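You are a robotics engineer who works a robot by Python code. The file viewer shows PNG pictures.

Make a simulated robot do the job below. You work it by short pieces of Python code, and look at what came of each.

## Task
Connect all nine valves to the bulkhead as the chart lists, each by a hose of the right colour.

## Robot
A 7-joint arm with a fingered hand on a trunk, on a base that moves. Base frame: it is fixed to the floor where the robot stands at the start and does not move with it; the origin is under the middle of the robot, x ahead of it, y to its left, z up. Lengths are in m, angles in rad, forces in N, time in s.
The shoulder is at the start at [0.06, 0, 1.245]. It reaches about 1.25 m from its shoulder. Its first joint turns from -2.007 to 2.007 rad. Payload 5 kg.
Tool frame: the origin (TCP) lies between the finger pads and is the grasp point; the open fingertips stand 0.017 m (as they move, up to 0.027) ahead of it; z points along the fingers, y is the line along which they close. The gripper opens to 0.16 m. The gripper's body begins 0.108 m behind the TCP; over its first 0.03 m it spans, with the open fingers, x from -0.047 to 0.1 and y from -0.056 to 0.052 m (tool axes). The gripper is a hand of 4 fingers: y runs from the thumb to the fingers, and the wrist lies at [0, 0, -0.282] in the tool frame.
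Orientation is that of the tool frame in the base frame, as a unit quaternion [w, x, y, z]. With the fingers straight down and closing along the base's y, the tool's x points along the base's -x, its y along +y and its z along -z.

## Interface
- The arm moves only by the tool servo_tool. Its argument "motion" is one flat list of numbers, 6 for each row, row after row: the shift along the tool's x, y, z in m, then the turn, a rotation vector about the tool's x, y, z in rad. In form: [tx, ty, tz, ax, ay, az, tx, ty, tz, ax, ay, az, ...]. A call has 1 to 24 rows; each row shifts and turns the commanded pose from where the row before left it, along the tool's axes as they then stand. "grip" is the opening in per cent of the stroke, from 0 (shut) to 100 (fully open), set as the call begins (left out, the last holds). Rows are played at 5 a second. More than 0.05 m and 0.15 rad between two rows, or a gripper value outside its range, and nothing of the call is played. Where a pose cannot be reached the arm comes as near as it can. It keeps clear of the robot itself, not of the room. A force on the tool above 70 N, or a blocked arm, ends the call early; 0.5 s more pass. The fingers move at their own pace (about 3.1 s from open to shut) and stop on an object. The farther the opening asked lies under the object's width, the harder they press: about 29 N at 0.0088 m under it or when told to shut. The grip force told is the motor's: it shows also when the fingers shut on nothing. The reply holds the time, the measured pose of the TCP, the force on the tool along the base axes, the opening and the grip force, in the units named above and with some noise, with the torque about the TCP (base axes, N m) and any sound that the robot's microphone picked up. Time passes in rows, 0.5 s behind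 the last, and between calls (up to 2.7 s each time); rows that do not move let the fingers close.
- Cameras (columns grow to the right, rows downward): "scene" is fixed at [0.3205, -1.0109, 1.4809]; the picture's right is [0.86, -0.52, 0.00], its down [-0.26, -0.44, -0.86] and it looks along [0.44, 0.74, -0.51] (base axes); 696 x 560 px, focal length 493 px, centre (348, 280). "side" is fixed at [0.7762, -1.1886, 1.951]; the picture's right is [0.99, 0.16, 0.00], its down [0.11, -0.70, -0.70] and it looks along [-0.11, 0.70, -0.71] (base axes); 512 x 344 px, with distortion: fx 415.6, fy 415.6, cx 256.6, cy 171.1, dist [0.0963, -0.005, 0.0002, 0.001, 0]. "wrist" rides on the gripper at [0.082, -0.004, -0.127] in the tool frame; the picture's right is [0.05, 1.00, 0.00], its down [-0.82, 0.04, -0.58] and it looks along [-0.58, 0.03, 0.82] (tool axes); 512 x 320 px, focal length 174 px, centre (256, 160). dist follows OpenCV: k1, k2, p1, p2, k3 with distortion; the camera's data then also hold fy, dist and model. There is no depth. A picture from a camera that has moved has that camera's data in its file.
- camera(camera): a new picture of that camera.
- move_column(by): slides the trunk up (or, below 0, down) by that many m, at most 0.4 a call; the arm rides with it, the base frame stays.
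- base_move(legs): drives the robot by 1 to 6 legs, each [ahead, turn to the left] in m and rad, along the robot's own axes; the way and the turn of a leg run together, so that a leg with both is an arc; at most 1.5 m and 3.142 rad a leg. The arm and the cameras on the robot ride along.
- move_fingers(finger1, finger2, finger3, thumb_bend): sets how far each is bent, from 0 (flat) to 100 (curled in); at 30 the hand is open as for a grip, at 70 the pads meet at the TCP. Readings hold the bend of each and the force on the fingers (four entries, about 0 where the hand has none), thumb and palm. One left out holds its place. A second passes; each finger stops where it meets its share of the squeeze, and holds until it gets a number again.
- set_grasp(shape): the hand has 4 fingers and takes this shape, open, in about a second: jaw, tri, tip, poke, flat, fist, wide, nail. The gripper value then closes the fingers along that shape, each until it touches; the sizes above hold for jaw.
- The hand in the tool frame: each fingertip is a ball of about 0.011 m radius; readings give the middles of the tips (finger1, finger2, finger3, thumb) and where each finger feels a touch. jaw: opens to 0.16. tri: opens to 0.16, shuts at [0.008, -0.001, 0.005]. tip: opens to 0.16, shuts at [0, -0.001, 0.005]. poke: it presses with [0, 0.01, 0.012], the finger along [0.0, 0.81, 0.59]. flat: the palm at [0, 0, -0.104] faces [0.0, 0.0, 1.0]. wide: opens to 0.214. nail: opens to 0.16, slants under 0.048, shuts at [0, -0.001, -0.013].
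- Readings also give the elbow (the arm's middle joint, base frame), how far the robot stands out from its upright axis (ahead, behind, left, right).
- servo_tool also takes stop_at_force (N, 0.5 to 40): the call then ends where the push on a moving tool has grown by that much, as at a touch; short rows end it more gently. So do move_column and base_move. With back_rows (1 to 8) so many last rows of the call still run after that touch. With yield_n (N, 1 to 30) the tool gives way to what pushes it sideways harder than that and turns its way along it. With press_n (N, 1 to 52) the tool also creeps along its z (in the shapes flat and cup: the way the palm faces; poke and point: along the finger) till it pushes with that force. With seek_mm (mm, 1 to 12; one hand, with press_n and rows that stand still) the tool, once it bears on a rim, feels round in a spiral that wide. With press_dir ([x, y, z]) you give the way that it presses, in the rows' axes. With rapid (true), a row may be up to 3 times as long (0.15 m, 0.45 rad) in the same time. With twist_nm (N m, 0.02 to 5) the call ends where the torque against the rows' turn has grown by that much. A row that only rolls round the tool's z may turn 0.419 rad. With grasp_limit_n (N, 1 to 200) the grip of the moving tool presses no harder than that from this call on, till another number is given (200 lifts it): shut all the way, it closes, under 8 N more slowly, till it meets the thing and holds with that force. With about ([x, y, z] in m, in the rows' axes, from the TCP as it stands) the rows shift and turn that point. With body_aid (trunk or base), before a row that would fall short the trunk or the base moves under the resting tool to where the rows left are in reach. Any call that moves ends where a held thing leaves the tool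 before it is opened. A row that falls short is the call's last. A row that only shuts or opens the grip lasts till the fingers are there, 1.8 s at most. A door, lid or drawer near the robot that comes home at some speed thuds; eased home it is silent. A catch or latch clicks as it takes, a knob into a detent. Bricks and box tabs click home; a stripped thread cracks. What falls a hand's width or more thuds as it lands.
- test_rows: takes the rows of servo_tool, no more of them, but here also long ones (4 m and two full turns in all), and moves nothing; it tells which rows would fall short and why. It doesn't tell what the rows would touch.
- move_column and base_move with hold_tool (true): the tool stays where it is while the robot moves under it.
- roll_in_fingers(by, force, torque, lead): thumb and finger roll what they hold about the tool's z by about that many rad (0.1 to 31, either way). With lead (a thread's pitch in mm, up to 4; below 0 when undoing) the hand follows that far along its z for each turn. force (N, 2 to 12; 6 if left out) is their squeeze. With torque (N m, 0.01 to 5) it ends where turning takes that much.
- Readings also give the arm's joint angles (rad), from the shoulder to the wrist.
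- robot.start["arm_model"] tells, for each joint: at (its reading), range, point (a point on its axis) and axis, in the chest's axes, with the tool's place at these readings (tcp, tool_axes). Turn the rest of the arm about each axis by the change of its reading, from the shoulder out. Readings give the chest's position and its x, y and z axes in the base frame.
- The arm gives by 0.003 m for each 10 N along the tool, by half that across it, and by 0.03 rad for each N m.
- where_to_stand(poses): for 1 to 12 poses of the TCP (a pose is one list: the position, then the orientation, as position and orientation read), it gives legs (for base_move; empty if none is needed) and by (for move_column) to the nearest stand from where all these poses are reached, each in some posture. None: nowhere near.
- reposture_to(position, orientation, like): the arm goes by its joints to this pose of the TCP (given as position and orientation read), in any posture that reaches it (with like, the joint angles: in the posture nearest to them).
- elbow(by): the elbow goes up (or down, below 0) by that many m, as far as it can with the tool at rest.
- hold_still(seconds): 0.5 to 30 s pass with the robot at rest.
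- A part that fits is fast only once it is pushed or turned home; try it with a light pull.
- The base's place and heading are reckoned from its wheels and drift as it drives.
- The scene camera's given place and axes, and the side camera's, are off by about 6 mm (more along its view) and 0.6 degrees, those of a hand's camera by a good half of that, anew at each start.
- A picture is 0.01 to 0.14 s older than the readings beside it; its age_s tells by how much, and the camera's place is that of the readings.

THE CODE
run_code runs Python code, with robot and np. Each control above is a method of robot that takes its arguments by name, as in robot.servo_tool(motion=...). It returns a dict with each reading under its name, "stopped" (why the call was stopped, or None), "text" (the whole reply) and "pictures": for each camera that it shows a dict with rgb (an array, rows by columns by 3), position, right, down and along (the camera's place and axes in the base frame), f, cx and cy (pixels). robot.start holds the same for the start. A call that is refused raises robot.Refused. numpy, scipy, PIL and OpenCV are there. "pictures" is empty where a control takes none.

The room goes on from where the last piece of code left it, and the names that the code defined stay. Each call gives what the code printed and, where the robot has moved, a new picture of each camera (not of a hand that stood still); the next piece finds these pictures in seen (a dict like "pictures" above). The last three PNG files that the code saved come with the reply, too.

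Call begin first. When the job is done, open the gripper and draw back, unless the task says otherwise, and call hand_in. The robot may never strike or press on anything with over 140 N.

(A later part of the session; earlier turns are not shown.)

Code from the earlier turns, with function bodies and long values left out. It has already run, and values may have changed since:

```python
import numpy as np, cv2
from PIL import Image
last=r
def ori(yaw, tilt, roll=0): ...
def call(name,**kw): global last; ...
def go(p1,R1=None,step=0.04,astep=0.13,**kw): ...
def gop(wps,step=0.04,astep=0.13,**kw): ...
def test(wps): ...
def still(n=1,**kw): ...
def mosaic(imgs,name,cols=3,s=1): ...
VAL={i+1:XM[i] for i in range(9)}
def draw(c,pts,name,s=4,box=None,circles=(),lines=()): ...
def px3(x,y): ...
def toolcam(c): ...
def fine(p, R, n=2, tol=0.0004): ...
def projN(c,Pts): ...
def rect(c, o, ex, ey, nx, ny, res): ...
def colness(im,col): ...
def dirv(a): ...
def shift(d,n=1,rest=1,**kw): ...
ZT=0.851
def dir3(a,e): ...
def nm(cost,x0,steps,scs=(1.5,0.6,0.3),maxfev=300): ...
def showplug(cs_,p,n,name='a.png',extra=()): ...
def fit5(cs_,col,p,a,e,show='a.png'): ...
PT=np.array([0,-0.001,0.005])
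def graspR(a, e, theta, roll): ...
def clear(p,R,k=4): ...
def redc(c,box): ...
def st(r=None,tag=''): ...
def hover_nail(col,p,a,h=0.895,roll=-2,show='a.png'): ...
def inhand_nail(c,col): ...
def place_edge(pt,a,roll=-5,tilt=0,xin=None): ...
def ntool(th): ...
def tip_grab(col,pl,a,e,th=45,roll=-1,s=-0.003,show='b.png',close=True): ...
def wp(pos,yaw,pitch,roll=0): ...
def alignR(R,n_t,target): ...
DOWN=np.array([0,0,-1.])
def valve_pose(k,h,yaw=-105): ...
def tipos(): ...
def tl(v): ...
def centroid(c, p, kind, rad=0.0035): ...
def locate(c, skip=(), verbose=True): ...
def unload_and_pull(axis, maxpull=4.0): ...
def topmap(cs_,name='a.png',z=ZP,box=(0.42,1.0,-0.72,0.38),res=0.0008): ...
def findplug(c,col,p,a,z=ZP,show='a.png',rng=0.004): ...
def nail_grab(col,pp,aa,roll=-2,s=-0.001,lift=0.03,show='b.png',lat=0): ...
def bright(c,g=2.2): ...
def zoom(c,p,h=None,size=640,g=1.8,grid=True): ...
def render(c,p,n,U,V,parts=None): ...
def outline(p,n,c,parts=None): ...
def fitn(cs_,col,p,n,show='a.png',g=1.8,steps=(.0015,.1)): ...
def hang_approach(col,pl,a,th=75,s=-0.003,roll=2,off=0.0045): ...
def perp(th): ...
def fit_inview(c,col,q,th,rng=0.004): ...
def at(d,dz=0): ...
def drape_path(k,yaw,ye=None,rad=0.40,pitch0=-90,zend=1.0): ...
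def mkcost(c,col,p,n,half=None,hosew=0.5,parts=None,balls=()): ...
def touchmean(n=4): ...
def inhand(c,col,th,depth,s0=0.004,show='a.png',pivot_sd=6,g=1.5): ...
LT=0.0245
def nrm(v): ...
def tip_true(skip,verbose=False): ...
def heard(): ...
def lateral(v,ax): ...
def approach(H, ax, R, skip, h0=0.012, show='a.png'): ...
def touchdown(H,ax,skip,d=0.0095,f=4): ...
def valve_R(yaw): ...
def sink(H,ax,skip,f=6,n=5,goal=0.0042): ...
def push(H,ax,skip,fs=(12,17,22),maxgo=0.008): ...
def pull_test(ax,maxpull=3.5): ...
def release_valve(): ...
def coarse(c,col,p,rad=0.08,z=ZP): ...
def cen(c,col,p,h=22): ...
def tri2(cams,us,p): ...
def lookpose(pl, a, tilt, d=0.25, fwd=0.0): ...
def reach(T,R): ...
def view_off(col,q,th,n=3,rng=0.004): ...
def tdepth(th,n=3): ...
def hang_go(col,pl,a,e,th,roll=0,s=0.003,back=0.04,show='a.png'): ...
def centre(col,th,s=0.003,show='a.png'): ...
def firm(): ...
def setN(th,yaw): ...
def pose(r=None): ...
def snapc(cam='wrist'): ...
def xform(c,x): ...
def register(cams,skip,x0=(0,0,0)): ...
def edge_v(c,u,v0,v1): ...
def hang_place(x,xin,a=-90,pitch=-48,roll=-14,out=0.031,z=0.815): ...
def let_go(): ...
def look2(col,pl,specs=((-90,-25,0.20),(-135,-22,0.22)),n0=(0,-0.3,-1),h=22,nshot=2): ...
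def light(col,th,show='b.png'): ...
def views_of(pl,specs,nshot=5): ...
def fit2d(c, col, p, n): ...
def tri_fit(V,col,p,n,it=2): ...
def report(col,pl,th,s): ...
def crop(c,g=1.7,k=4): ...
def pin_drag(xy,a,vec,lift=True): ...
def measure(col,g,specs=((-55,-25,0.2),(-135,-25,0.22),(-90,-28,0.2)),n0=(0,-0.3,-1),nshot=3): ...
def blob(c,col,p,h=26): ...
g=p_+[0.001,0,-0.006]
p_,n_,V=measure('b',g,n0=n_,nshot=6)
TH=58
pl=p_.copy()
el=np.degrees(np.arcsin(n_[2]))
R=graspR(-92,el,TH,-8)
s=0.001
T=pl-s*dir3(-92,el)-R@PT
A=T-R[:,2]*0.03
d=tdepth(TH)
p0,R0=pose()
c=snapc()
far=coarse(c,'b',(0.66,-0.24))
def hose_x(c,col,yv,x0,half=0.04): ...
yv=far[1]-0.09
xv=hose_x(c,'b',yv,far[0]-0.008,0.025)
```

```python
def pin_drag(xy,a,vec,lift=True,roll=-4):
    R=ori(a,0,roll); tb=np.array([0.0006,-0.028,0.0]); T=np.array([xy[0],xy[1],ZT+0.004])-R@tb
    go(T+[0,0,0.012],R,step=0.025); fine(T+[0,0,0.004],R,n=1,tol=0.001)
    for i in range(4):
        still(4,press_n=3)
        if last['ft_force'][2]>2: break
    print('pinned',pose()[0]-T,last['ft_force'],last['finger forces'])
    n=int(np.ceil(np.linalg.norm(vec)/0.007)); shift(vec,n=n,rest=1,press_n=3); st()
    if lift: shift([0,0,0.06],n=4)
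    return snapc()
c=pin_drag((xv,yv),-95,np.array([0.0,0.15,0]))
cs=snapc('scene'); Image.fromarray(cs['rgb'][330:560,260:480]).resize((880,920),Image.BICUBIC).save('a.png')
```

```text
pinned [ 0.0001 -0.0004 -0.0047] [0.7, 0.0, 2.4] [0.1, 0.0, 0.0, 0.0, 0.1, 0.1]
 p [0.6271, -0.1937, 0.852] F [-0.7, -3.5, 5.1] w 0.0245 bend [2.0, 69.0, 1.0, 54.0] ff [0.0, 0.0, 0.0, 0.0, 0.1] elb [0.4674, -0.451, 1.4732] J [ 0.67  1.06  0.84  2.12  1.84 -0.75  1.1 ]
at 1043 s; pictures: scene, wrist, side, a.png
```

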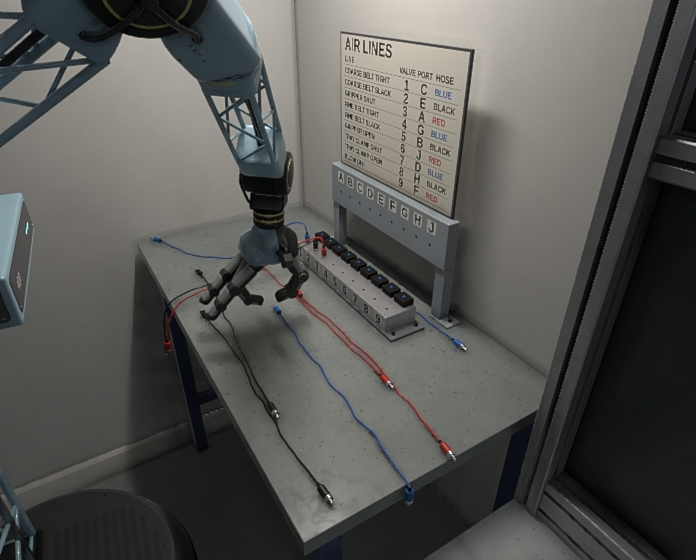

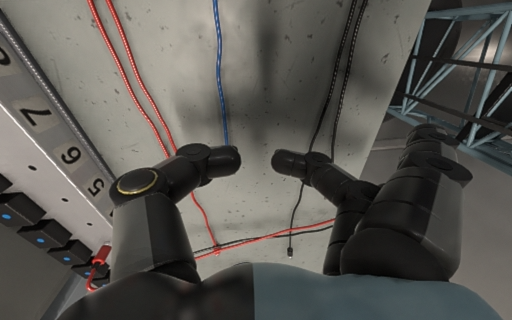

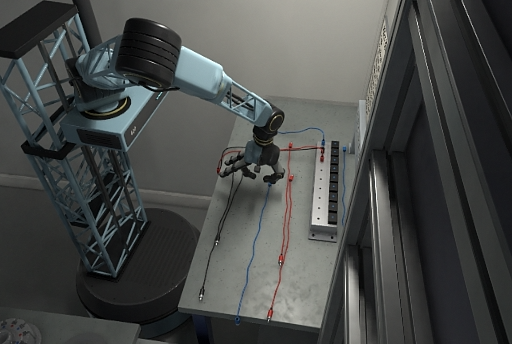

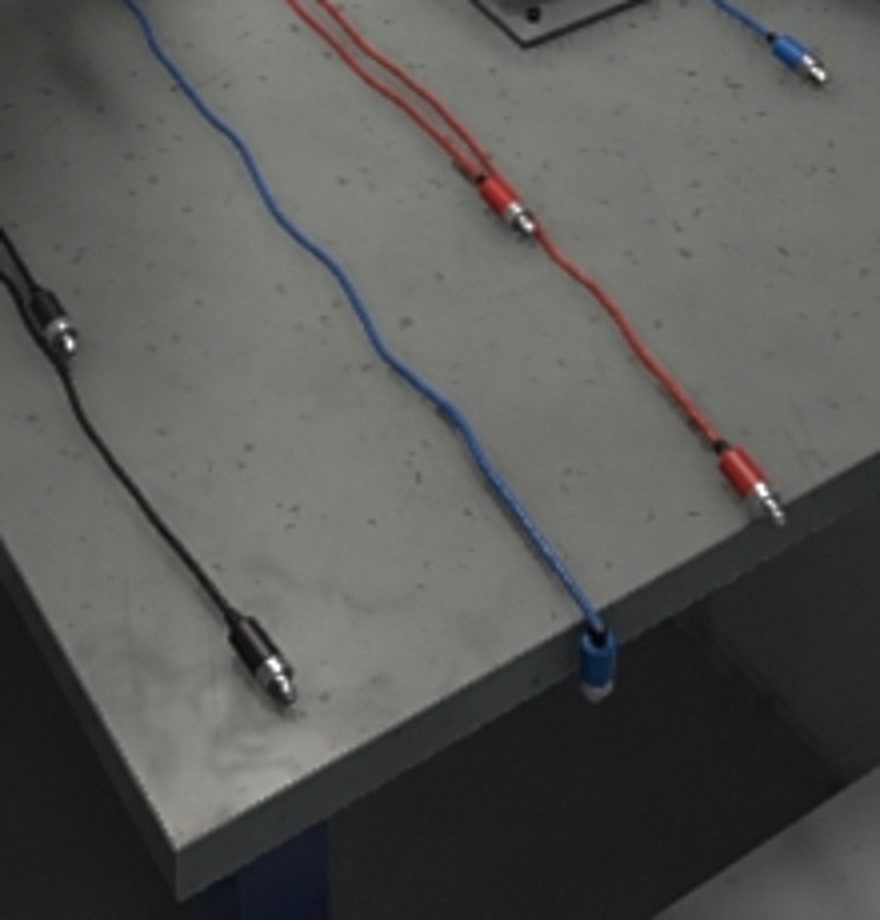

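```python
cs=snapc('scene'); cd=snapc('side')
g0=np.array([0.64,-0.672,0.835]); g=tri2([cs,cd],[cen(cs,'b',g0,10),cen(cd,'b',g0,8)],g0); print('fixed cams',g)
gop([(np.array([0.63,-0.55,0.96]),ori(-85,-10)),(np.array([0.64,-0.68,0.93]),ori(-70,-20))],step=0.04)
call('set_grasp',shape='tip'); still(4,grip=17)
p_,n_,V=measure('b',np.array([g[0],-0.671,0.836]),specs=((-60,-25,0.2),(-125,-25,0.22),(-90,-28,0.2)),n0=(0,-0.05,-1),nshot=2)
```

```text
fixed cams [ 0.6381 -0.6688  0.8342]
view -60 -25 d 0.20 err [-0.0005 -0.0002  0.0001]
view -125 -25 d 0.22 err [ 0.0008 -0.002   0.0009]
view -90 -28 d 0.20 err [-0.0014  0.0006  0.0002]
   sd [0. 0.]
   sd [0. 0.]
   sd [0. 0.]
tri [ 0.6371 -0.6696  0.8353] res [0.0012 0.0013 0.0006]
   sd [0. 0.]
   sd [0. 0.]
   sd [0. 0.]
tri [ 0.6371 -0.67    0.8356] res [0.0011 0.0013 0.0006]
[ 0.6371 -0.67    0.8356] [-0.0033 -0.1559 -0.9878] az -91.2 el -81.0
at 1057 s; pictures: scene, wrist, side, a.png
```

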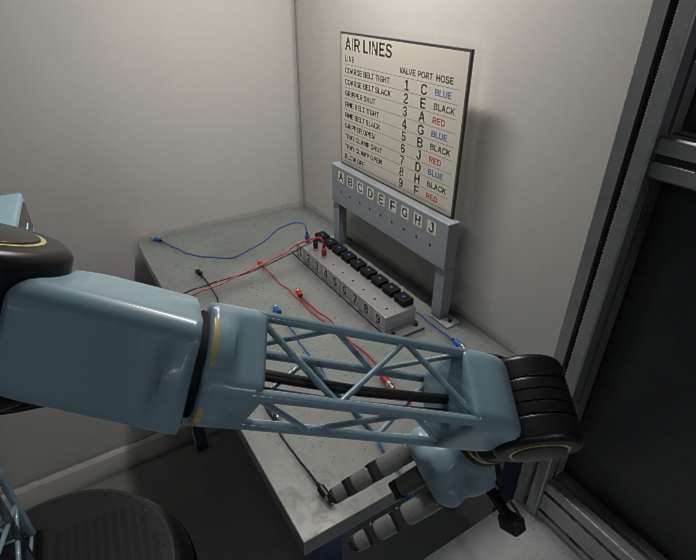

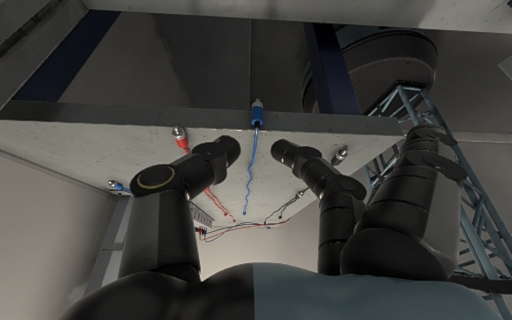

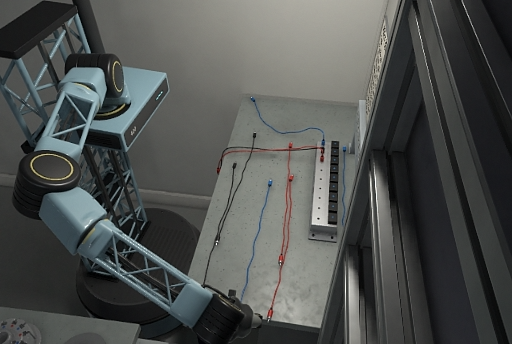

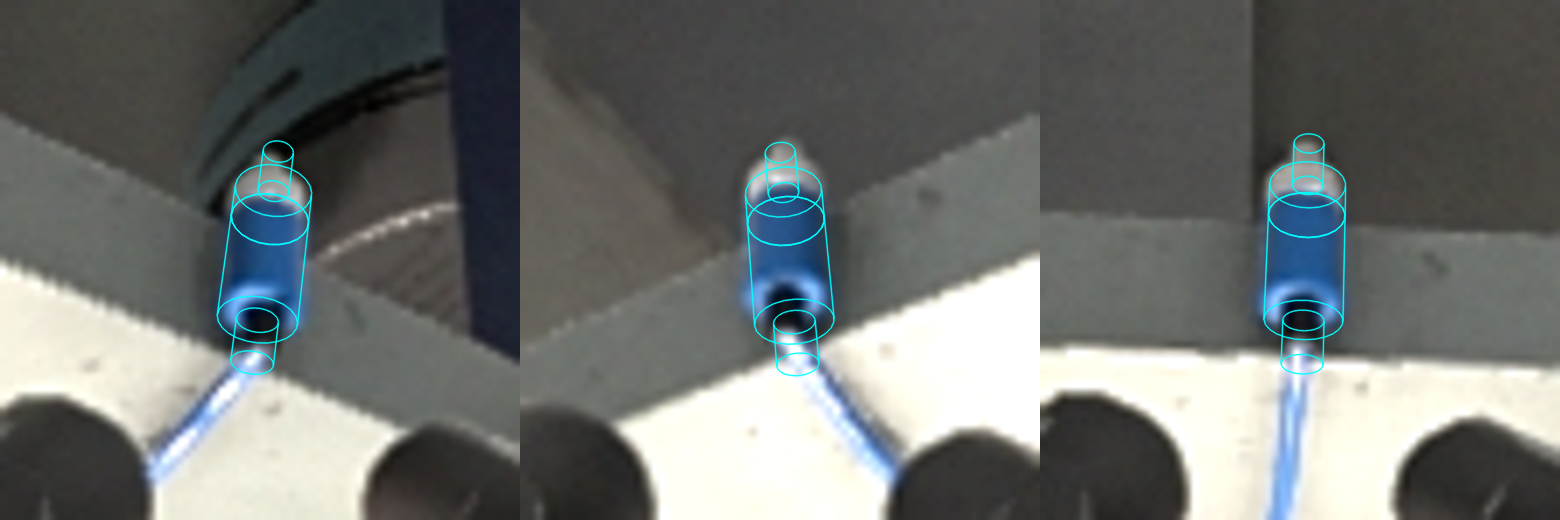

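```python
pl=np.array([0.6371,-0.6705,0.8355]); TH=68
T,R=hang_approach('b',pl,-90,th=TH,s=-0.001,roll=1,off=0.0055)
print(last.get('touch'),last['finger forces'])
c,qq=report('b',pl,TH,0.001); mosaic([crop(c)],'a.png',cols=1)
```

```text
clear [(0.0018, 'th', 'table'), (0.0022, 'f2', 'table'), (0.0043, 'f3', 'table'), (0.0061, 'thm', 'table')]
STOPPED stopped in row 5: the force on the tool changed by as much as was asked; the commanded pose now lies on the row's line, as far along as the tool got
 p [0.6401, -0.6735, 0.8427] F [-0.14, -0.16, -0.18] w 0.0272 bend [1.0, 63.0, 2.0, 63.0] ff [0.1, 0.0, 0.1, 0.0, 0.2] elb [0.2433, -0.6502, 1.2973] J [ 1.31  1.44  1.04  1.29  2.26 -1.22 -0.36] 
None [0.1, 0.0, 0.1, 0.0, 0.2, 0.0]
  predicted axial -0.0002 lat 0.0006 depth 0.0050 | seen-minus-predicted axial -0.0009 lat -0.0003 yaw 1.3 w 0.0272 [0.1, 0.0, 0.1, 0.0, 0.2, 0.0] None
at 1063 s; pictures: scene, wrist, side, a.png
```

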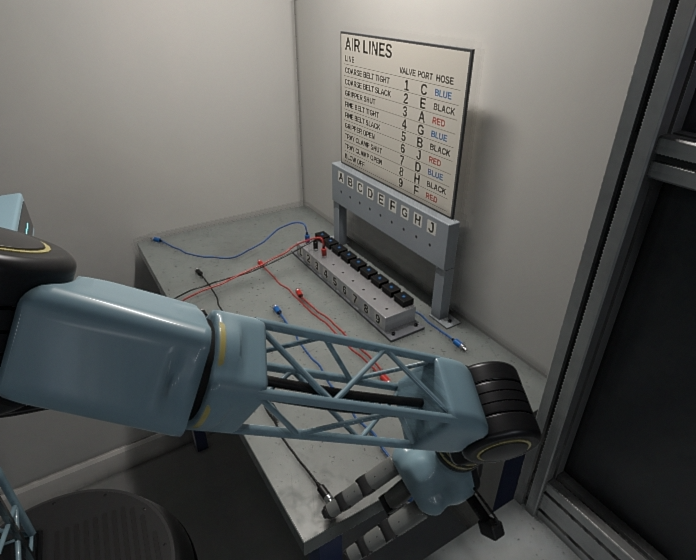

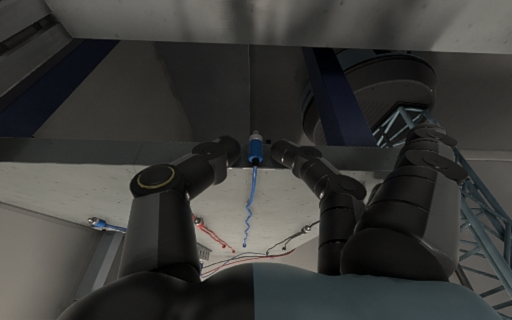

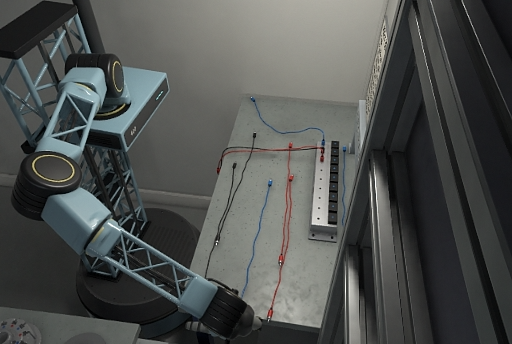

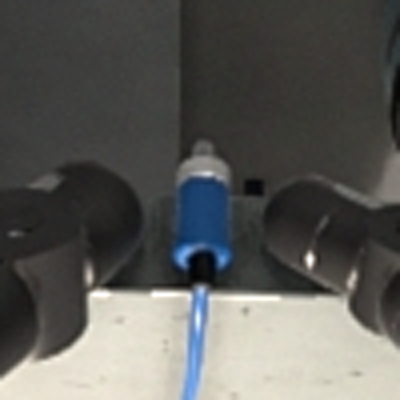

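```python
still(4,press_n=2.5,press_dir=tl(np.array([0,1.,0]))); st(); print(last.get('touch'))
c,qq=report('b',pl,TH,0.001)
still(3,grip=0,grasp_limit_n=5); st(); print(last.get('touch'),last['fingertips'])
call('move_fingers',finger1=0,finger3=0); st()
d=tdepth(TH); print('depth',d); c=snapc()
if d is not None: Q,N=inhand(c,'b',TH,d,s0=0.002)
else: mosaic([crop(c)],'a.png',cols=1)
```

```text
p [0.6407, -0.6742, 0.8428] F [0.56, -2.41, -0.17] w 0.0277 bend [1.0, 63.0, 2.0, 63.0] ff [0.0, 1.6, 0.1, 0.0, 1.6] elb [0.238, -0.6518, 1.2975] J [ 1.32  1.44  1.04  1.29  2.27 -1.22 -0.36] 
[None, [-0.007, 0.0216, 0.0182], None, [-0.0076, -0.0286, 0.0183]]
  predicted axial 0.0013 lat 0.0001 depth 0.0065 | seen-minus-predicted axial -0.0009 lat -0.0002 yaw 0.0 w 0.0277 [0.0, 1.6, 0.1, 0.0, 1.6, 0.0] [None, [-0.007, 0.0216, 0.0182], None, [-0.0076, -0.0286, 0.0183]]
 p [0.641, -0.6747, 0.8432] F [1.23, -3.26, 0.0] w 0.0047 bend [1.0, 68.0, 2.0, 68.0] ff [0.0, 1.5, 0.0, 0.0, 5.2] elb [0.238, -0.6518, 1.2975] J [ 1.32  1.44  1.04  1.29  2.27 -1.22 -0.36] 
[None, [-0.0031, 0.0047, 0.0068], None, [-0.0058, -0.016, 0.0151]] [[0.0292, 0.1248, -0.0145], [0.0004, 0.0126, 0.0065], [-0.0306, 0.124, -0.0137], [0.0001, -0.0172, 0.0055]]
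 p [0.6405, -0.6746, 0.8431] F [0.37, -3.43, 0.04] w 0.1314 bend [1.0, 69.0, 5.0, 68.0] ff [0.0, 3.6, 0.0, 0.0, 7.2] elb [0.238, -0.6518, 1.2975] J [ 1.32  1.44  1.04  1.29  2.27 -1.22 -0.36] 
depth 0.00919010230979879
in hand s 0.0024 y -0.0021 yaw -1.0 theta 60.1 -184.1
at 1067 s; pictures: scene, wrist, side, a.png
```

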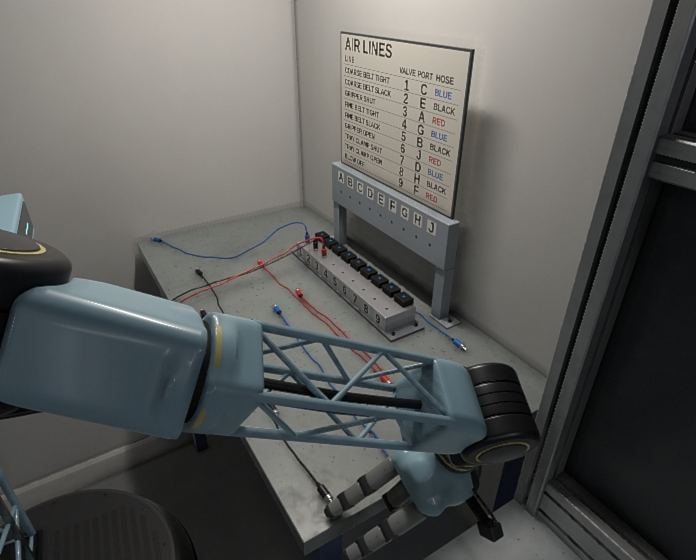

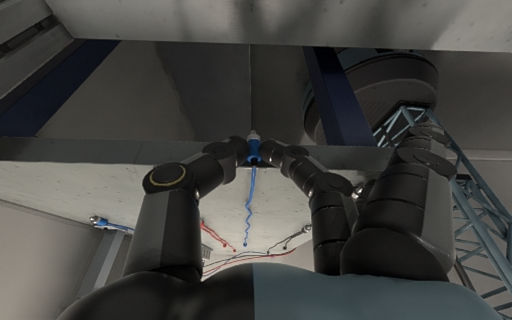

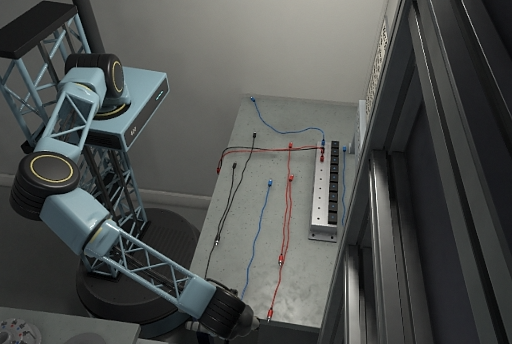

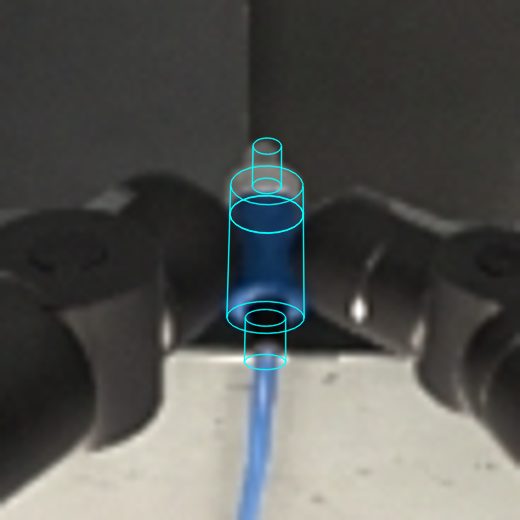

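```python
p_a=pose()[0]
shift([0,-0.009,0.0005],n=5,rest=2); st(); print(pose()[0]-p_a,last.get('touch'))
d=tdepth(TH); print('depth',d); c=snapc()
if d is not None: Q,N=inhand(c,'b',TH,d,s0=0.002); print(c['tcp']+c['Rt']@Q)
else: mosaic([crop(c)],'a.png',cols=1)
```

```text
p [0.6413, -0.6834, 0.8423] F [-0.2, 0.03, -0.42] w 0.1314 bend [1.0, 69.0, 7.0, 68.0] ff [0.0, 3.6, 0.1, 0.0, 3.8] elb [0.2385, -0.6493, 1.2934] J [ 1.31  1.45  1.05  1.26  2.27 -1.23 -0.38] 
[ 0.0008 -0.0088 -0.0008] [None, [-0.0033, 0.0043, 0.0062], None, [-0.0007, -0.0078, 0.0065]]
depth 0.004408236173112839
in hand s -0.0004 y -0.0022 yaw 0.0 theta 62.0 -183.2
[ 0.6388 -0.6793  0.8387]
at 1069 s; pictures: scene, wrist, side, a.png
```

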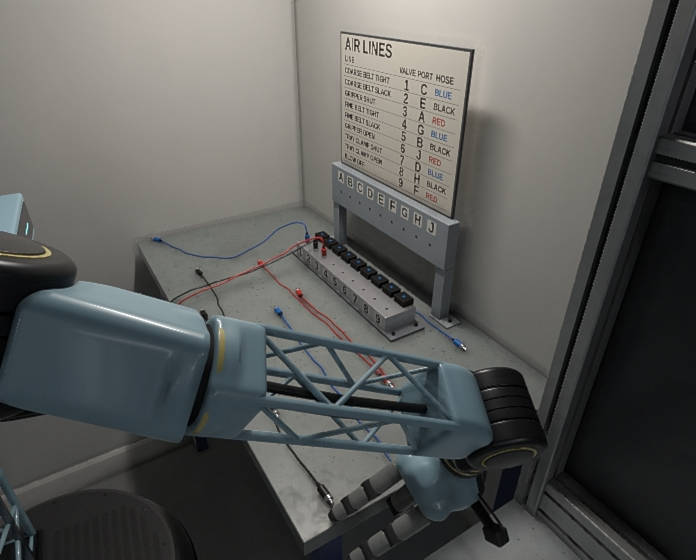

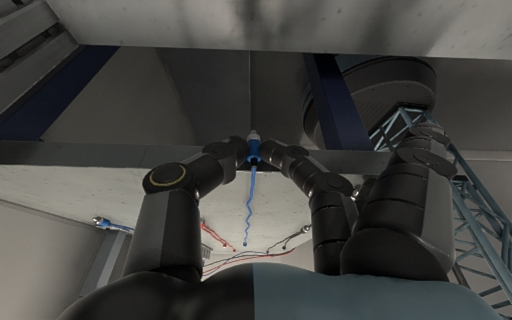

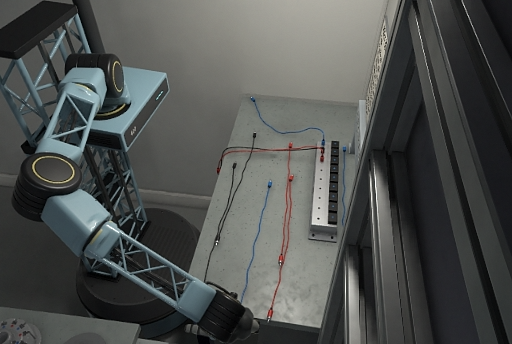

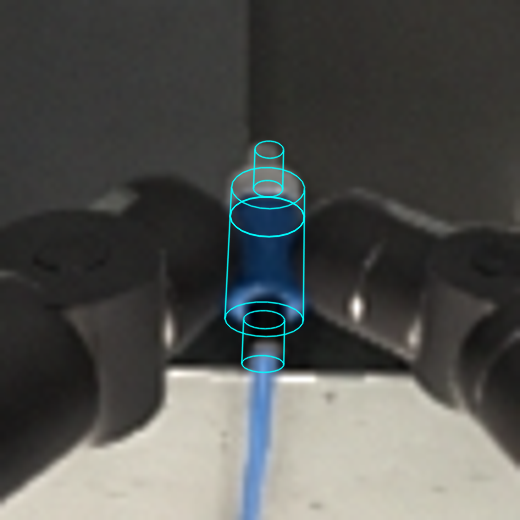

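```python
call('move_fingers',finger2=64,thumb_bend=64); still(2); st(); print(last['fingertips'])
pl=np.array([0.6385,-0.679,0.836]); ims=[]
for i in range(3):
    c,qq=report('b',pl,TH,0.001); ims.append(crop(c))
mosaic(ims,'a.png',cols=3)
```

```text
p [0.6413, -0.6833, 0.8423] F [0.23, 0.18, 0.14] w 0.1378 bend [1.0, 64.0, 7.0, 64.0] ff [0.0, 0.0, 0.0, 0.1, 0.0] elb [0.2379, -0.6486, 1.2932] J [ 1.31  1.45  1.05  1.26  2.27 -1.23 -0.38] 
[[0.0292, 0.1233, -0.0143], [0.0002, 0.0226, 0.0057], [-0.0298, 0.1175, -0.0079], [0.0006, -0.0236, 0.0041]]
  predicted axial 0.0010 lat -0.0009 depth 0.0044 | seen-minus-predicted axial -0.0000 lat 0.0003 yaw 0.7 w 0.1378 [0.0, 0.0, 0.0, 0.1, 0.0, 0.0] None
  predicted axial 0.0010 lat -0.0009 depth 0.0044 | seen-minus-predicted axial -0.0000 lat 0.0003 yaw 0.8 w 0.1378 [0.0, 0.0, 0.0, 0.1, 0.0, 0.0] None
  predicted axial 0.0010 lat -0.0009 depth 0.0044 | seen-minus-predicted axial 0.0001 lat 0.0001 yaw -1.1 w 0.1378 [0.0, 0.0, 0.0, 0.1, 0.0, 0.0] None
at 1073 s; pictures: scene, wrist, side, a.png
```

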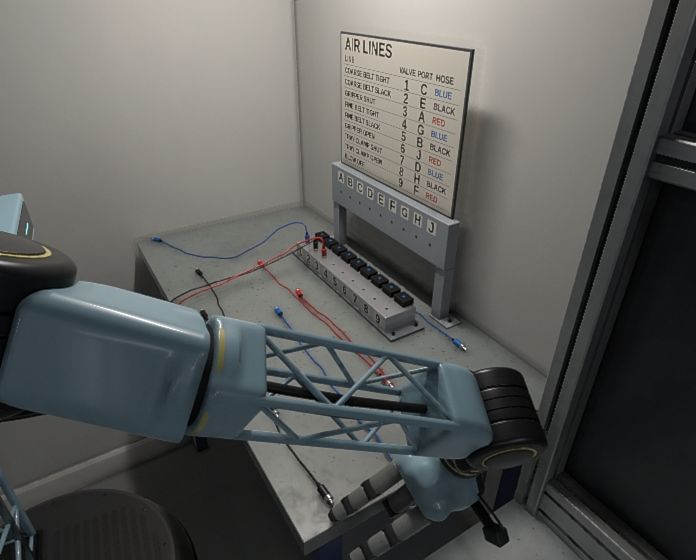

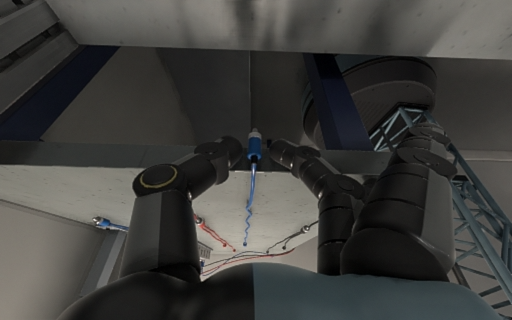

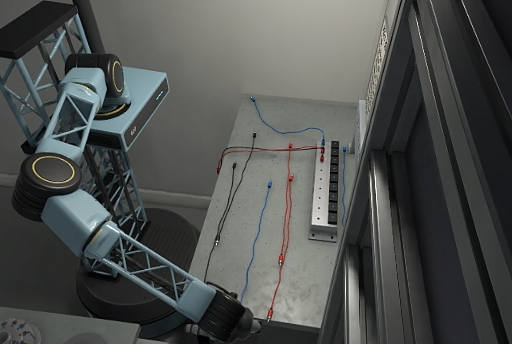

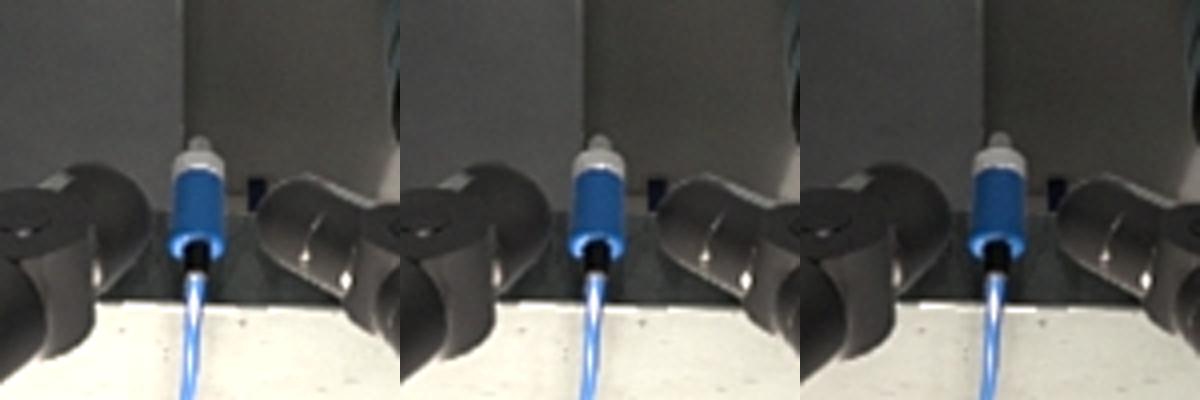

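```python
shift([0.0004,0.0047,0.001],n=3,rest=2); c,qq=report('b',pl,TH,0.003)
still(3,grip=0,grasp_limit_n=5); st(); print(last.get('touch'),last['fingertips'])
call('move_fingers',finger1=0,finger3=0); st()
d=tdepth(TH); print('depth',d); c=snapc()
if d is not None: Q,N=inhand(c,'b',TH,d,s0=0.002)
else: mosaic([crop(c)],'a.png',cols=1)
```

```text
predicted axial 0.0003 lat -0.0008 depth -0.0009 | seen-minus-predicted axial -0.0001 lat 0.0003 yaw 0.5 w 0.1378 [0.0, 0.0, 0.1, 0.0, 0.0, 0.0] None
 p [0.6413, -0.6772, 0.8449] F [-0.01, -0.21, 0.17] w 0.0083 bend [3.0, 68.0, 4.0, 68.0] ff [0.0, 2.2, 0.0, 0.0, 2.3] elb [0.2393, -0.6513, 1.2955] J [ 1.31  1.44  1.05  1.28  2.27 -1.23 -0.37] 
[None, [-0.0014, 0.0072, 0.0072], None, [-0.0004, -0.0068, 0.0047]] [[0.0299, 0.1213, -0.0109], [-0.0002, 0.0147, 0.0072], [-0.0299, 0.1208, -0.0109], [0.0001, -0.0178, 0.0037]]
 p [0.6413, -0.6772, 0.8449] F [0.16, -0.08, 0.21] w 0.1267 bend [5.0, 68.0, 8.0, 67.0] ff [0.1, 4.5, 0.1, 0.0, 4.5] elb [0.2393, -0.6513, 1.2955] J [ 1.31  1.44  1.05  1.28  2.27 -1.23 -0.37] 
depth 0.0007783081288976244
in hand s 0.0043 y -0.0013 yaw 0.9 theta 66.3 -199.9
at 1077 s; pictures: scene, wrist, side, a.png
```

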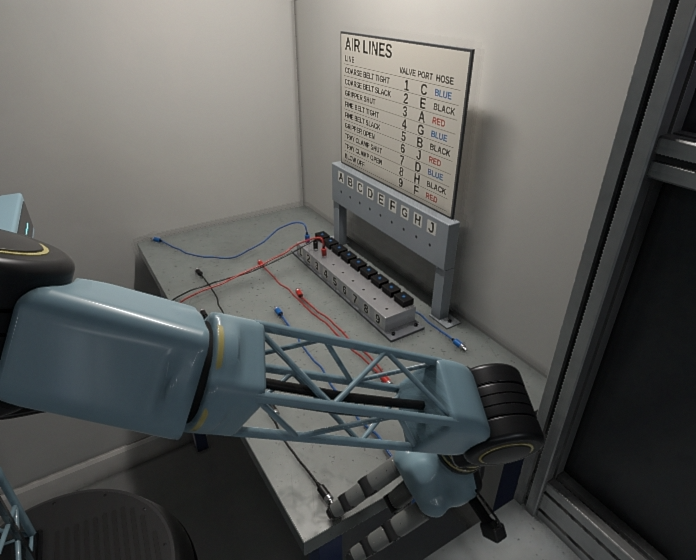

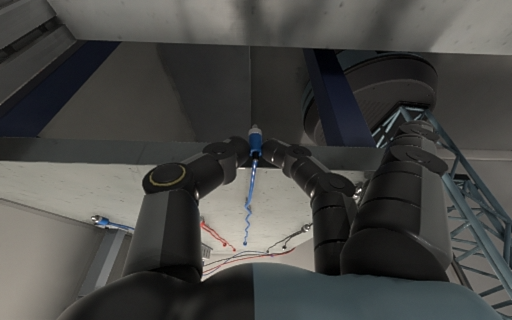

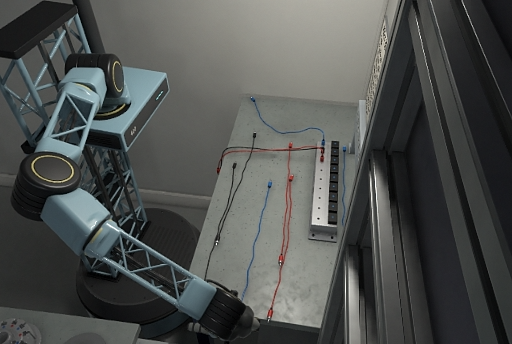

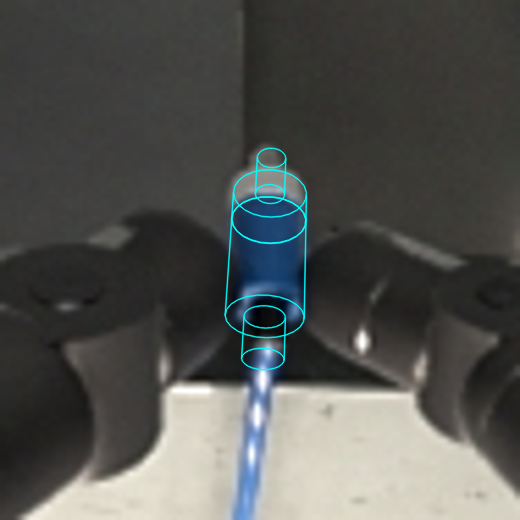

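```python
shift([0,-0.008,0.03],n=4,rest=0); shift([0,0,0.04],n=2)
still(3,grip=0,grasp_limit_n=12); firm()
def lift_hose(x,yfar,pitch=-65):
    W=[wp((x,-0.62,1.08),-90,pitch-5),wp((x,-0.48,1.24),-90,pitch),wp((x-0.01,yfar-0.15,1.36),-90,pitch),wp((x-0.03,yfar-0.08,1.44),-90,pitch)]
    print(test(W).split('\n')[0]); gop(W,step=0.025); still(2); st()
lift_hose(0.64,-0.17)
def refit(col,n=2,show='a.png'):
    d=tdepth(TH); out=[inhand(snapc(),col,TH,d,s0=0.004,show=None) for i in range(n)]
    q=np.mean([o[0] for o in out],0); nn=nrm(np.mean([o[1] for o in out],0)); print('depth',d,q,nn)
    c=snapc(); cams=[c]
    for nm_ in ('scene','side'):
        k=snapc(nm_); u=projN(k,c['tcp'])
        if 25<u[0]<k['rgb'].shape[1]-25 and 25<u[1]<k['rgb'].shape[0]-25: cams.append(k)
    if show: showplug([bright(k,1.3) for k in cams],c['tcp']+c['Rt']@q,c['Rt']@nn,show)
    return q,nn
Q,N=refit('b')
```

```text
firm p [0.6429, -0.6841, 0.9135] F [-0.01, 0.33, -0.33] w 0.1315 bend [0.0, 69.0, 1.0, 68.0] ff [0.0, 26.5, 0.0, 0.0, 26.4] elb [0.2272, -0.6468, 1.3347] J [ 1.33  1.37  1.09  1.29  2.31 -1.29 -0.36] 
every row is in reach
 p [0.6084, -0.2426, 1.4462] F [0.36, -0.24, -0.35] w 0.1315 bend [0.0, 69.0, 1.0, 68.0] ff [0.1, 25.9, 0.1, 0.1, 25.9] elb [0.167, -0.3838, 1.7007] J [ 1.42  0.48  1.84  1.74  2.63 -1.56  0.38] 
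in hand s 0.0053 y -0.0014 yaw 0.7 theta 67.9 -92.8
in hand s 0.0057 y -0.0016 yaw 0.2 theta 68.4 -93.0
depth 0.0024204533942541076 [-0.0002 -0.0015  0.0102] [0.372  0.0078 0.9282]
at 1099 s; pictures: scene, wrist, side, a.png
```

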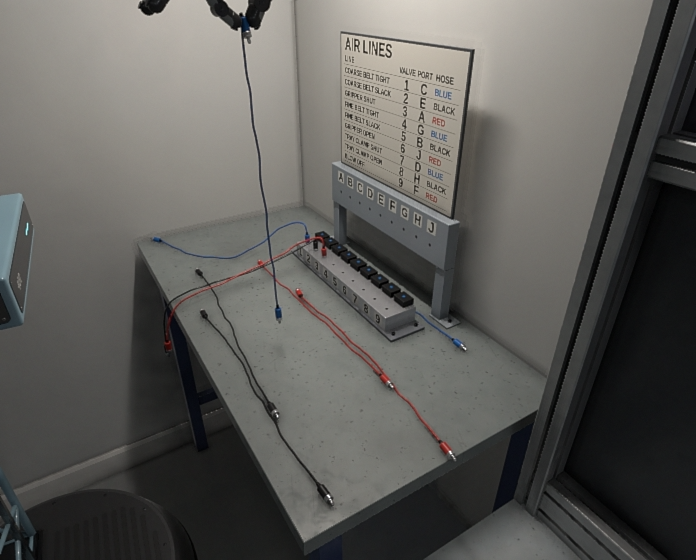

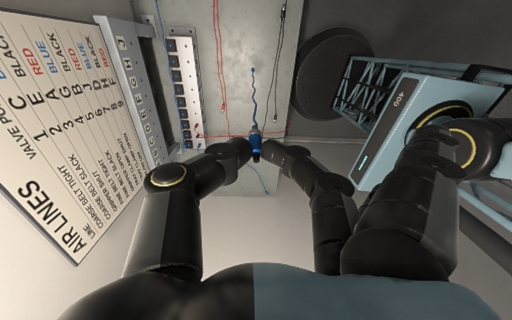

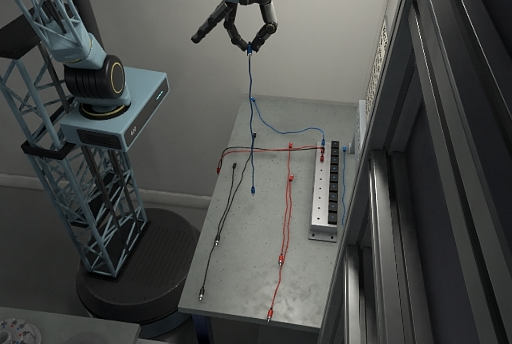

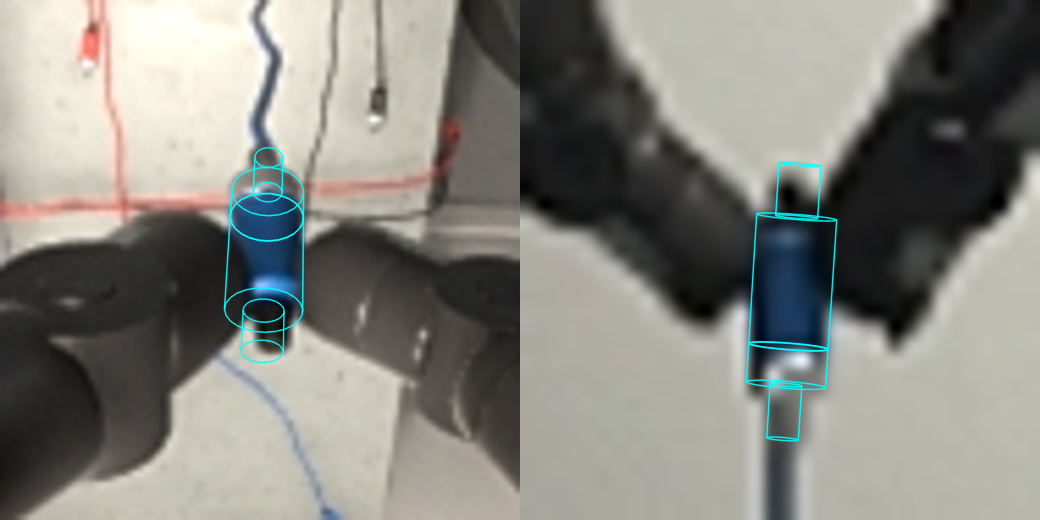

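```python
TH=68; N=setN(68,-1.5); yaw=-88
def to_valve(k,ye,pitch0=-65):
    W=[wp((0.425,ye,1.43),yaw,pitch0)]+drape_path(k,yaw,ye=ye,rad=0.395,pitch0=pitch0)
    Tv,Rv=valve_pose(k,0.04,yaw=yaw); t=test(W+[(Tv,Rv)]); print(t.split('\n')[0],clear(*valve_pose(k,-0.008,yaw=yaw),6)[2:])
    if 'every row' not in t: return False
    go(*W[0],step=0.015); still(8); gop(W[1:],step=0.02); go(Tv,Rv,step=0.015); still(2); st(); return True
if to_valve(4,-0.115): q2,n2=refit('b')
```

```text
every row is in reach [(0.01, 'th', 'block'), (0.0119, 'f2', 'block'), (0.014, 'thd', 'coil'), (0.02, 'thm', 'block')]
 p [0.8382, -0.0946, 0.9716] F [-0.03, 0.14, -0.21] w 0.1314 bend [0.0, 69.0, 1.0, 68.0] ff [0.0, 24.6, 0.0, 0.0, 25.4] elb [0.5009, -0.464, 1.3785] J [ 0.66  1.29  1.21  1.59  2.22 -1.01  0.55] 
in hand s 0.0049 y -0.0034 yaw 3.4 theta 62.7 -100.9
in hand s 0.0048 y -0.0034 yaw 4.2 theta 62.2 -100.5
depth 0.0034462764168273143 [-0.0008 -0.0034  0.0101] [0.4612 0.0665 0.8848]
at 1120 s; pictures: scene, wrist, side, a.png
```

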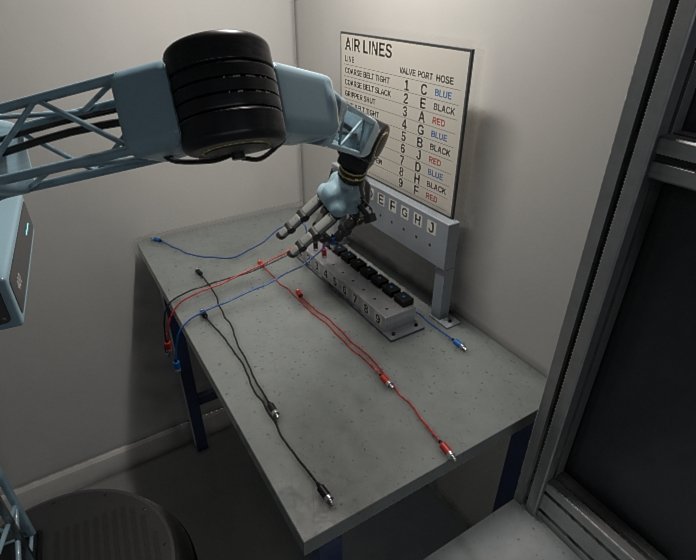

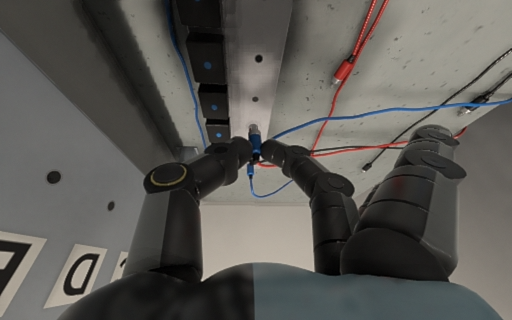

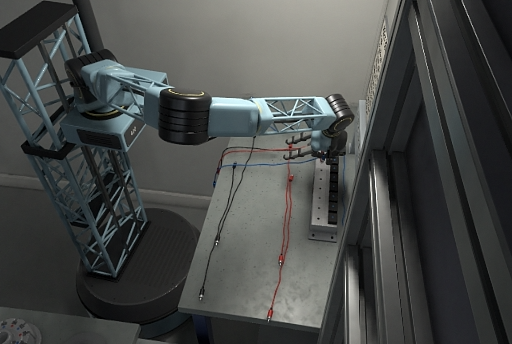

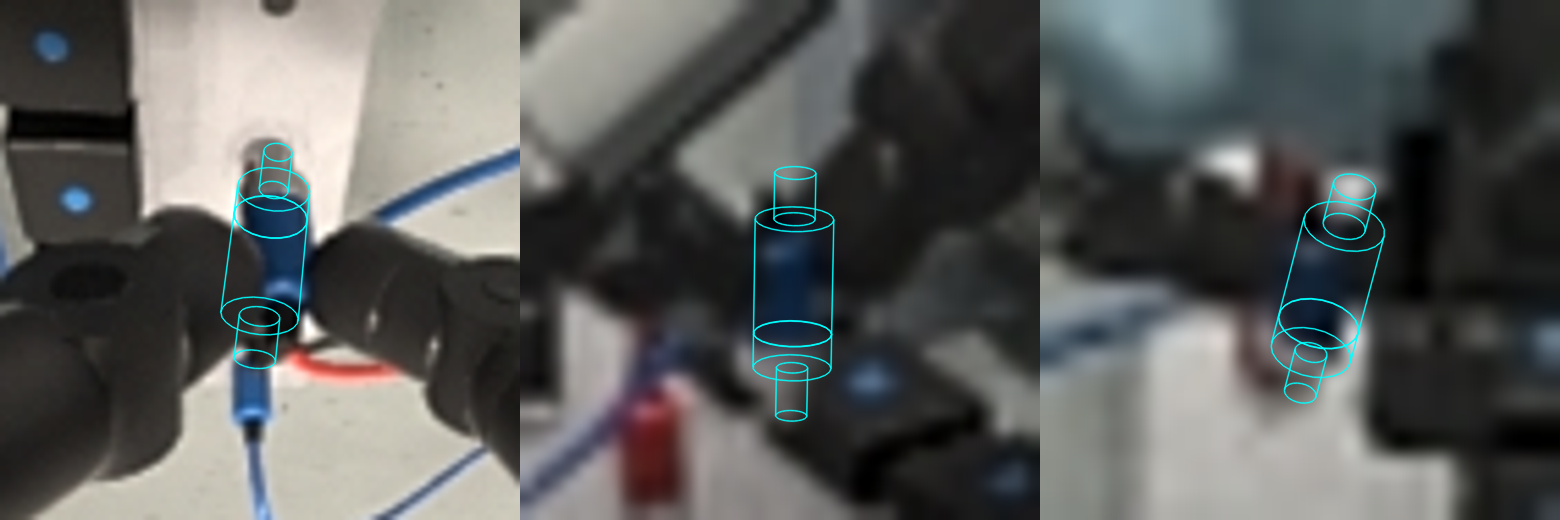

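```python
Q=np.array([-0.0005,-0.0012,0.0102]); N=setN(68,-6); Rv=valve_R(yaw); H=VAL[4]; skip=(0,1,2,3)
go(H+[0,0,0.012]-Rv@(Q+LT*N),Rv,step=0.01); still(1); st(); print(last['touch'],last['fingertips'])
d=tdepth(TH,2); c=snapc(); print(d)
def inhand2(c,col,th,depth,s0=0.004,y0=0,show='a.png',pivot_sd=5,g=1.5,vmax=152):
    # as inhand, but the picture below the pinch (where other plugs show) is left out
    t=toolcam(c); t['rgb']=t['rgb'].copy(); tp=np.array(c['tips']); mid=(tp[1]+tp[3])/2; mid[0]=0; mid[2]=0.0042
    def mk(x):
        n=setN(th+x[3],x[2]); return mid+depth*perp(th+x[3])+x[0]*n+np.array([0,x[1],0]),n
    t0=dict(t); balls=[(tp[1],0.0105),(tp[3],0.0125)]+[(mid+np.array([-0.015,dy,-0.009]),0.011) for dy in (-0.012,0,0.012)]
    k=mkcost(t,col,*mk([s0,0,0,0]),balls=balls)
    cost=lambda x:k(*mk(x))+0.5*(x[3]/pivot_sd)**2+0.5*((x[2]-y0)/5)**2+0.5*(x[1]/0.001)**2
    x0=min(([s0+i,j,y0+a,0] for i in np.arange(-.004,.0041,.002) for j in (-.001,0.001) for a in (-5,0,5)),key=cost)
    x,f=nm(cost,x0,[.001,.0007,2,4]); q,n=mk(x); print('in hand s %.4f y %.4f yaw %.1f theta %.1f'%(x[0],q[1],x[2],th+x[3]),round(float(f),1))
    if show: showplug([bright(t0,g)],q,n,show)
    return q,n
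q2,n2=inhand2(c,'b',TH,d,s0=0.005,y0=-5); print(q2,n2)
mosaic([crop(c,1.8,7)],'b.png',cols=1)
```

```text
p [0.8391, -0.0956, 0.9426] F [-0.45, 0.21, -0.36] w 0.1314 bend [0.0, 69.0, 1.0, 68.0] ff [0.1, 24.8, 0.1, 0.0, 25.4] elb [0.5149, -0.4554, 1.3549] J [ 0.63  1.34  1.19  1.52  2.25 -1.08  0.53] 
[None, [-0.0019, 0.0056, 0.0059], None, [-0.0012, -0.0065, 0.0045]] [[0.0293, 0.1276, -0.0161], [-0.0001, 0.012, 0.0059], [-0.0293, 0.1238, -0.0141], [0.0007, -0.0147, 0.003]]
0.003194517895393076
in hand s 0.0049 y -0.0018 yaw -5.8 theta 65.6 -91.4
[-0.0009 -0.0018  0.0099] [ 0.4111 -0.1005  0.906 ]
at 1123 s; pictures: scene, wrist, side, a.png, b.png
```

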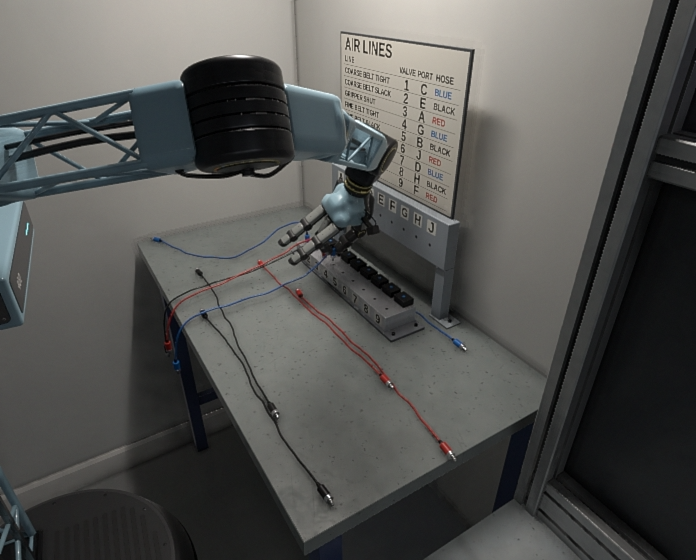

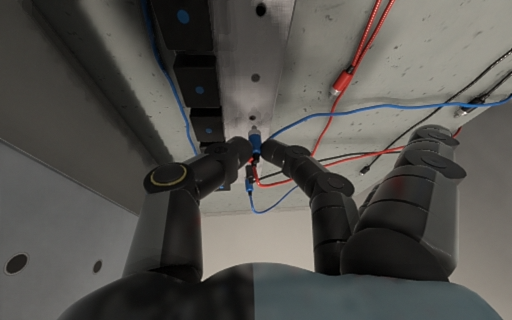

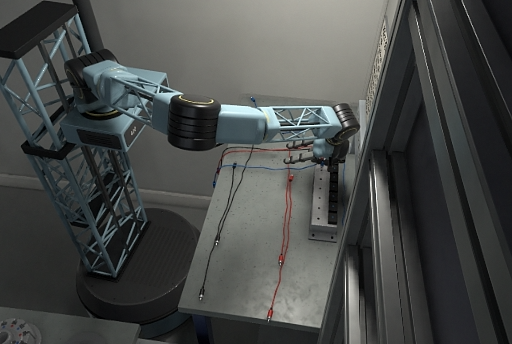

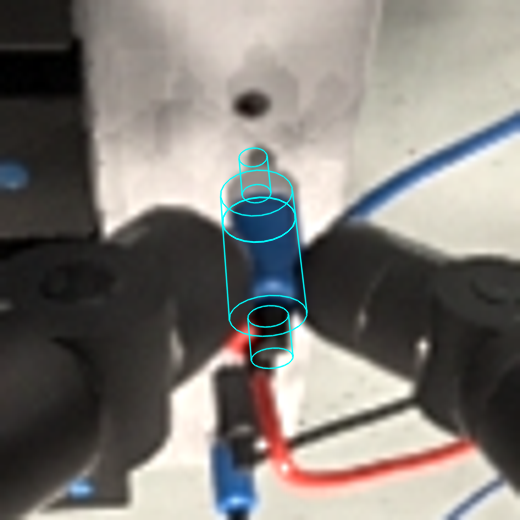

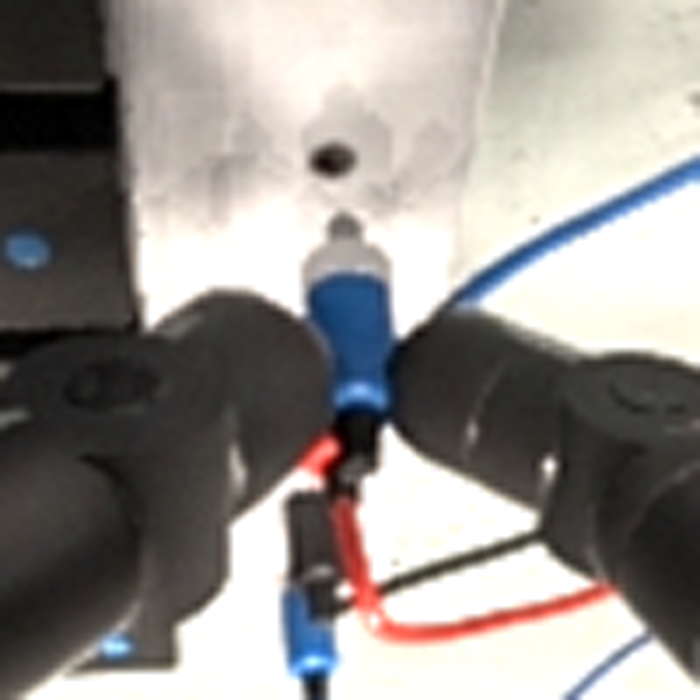

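```python
Q=q2+[0,0.0004,0]; N=setN(66,-5); Rv=valve_R(yaw)
approach(H,DOWN,Rv,skip,h0=0.009)
r=touchdown(H,DOWN,skip)
d_,le,cc=sink(H,DOWN,skip,f=6,n=3,goal=0.002)
def closeup(cc,H,name):
    u=projN(cc,H).astype(int); draw(bright(cc,1.2),[H],name,7,(u[0]-45,max(u[1]-30,0),u[0]+45,max(u[1]-30,0)+75))
closeup(cc,H,'b.png')
```

```text
locate err [-0.0006  0.0023  0.0002  0.0032 -0.0012  0.0025] [(4, 0.2), (12, 0.1), (13, 0.1), (21, 0.1), (22, 0.1), (23, 0.2)]
  gap 0.0098 lateral [0.001  0.0022 0.    ]
  gap 0.0057 lateral [-0.0001  0.0001  0.    ]
  gap 0.0031 lateral [0.     0.0001 0.    ]
STOPPED stopped in row 6: the force on the tool changed by as much as was asked; the commanded pose now lies on the row's line, as far along as the tool got
  depth 0.0004 lateral [-0.     -0.0002  0.    ] F [1.2, -0.39, -0.97]
  depth 0.0021 lat [-0.0002  0.0002  0.    ] F [ 0.85 -0.75  4.29] ff 25.4 False
at 1129 s; pictures: scene, wrist, side, a.png, b.png
```

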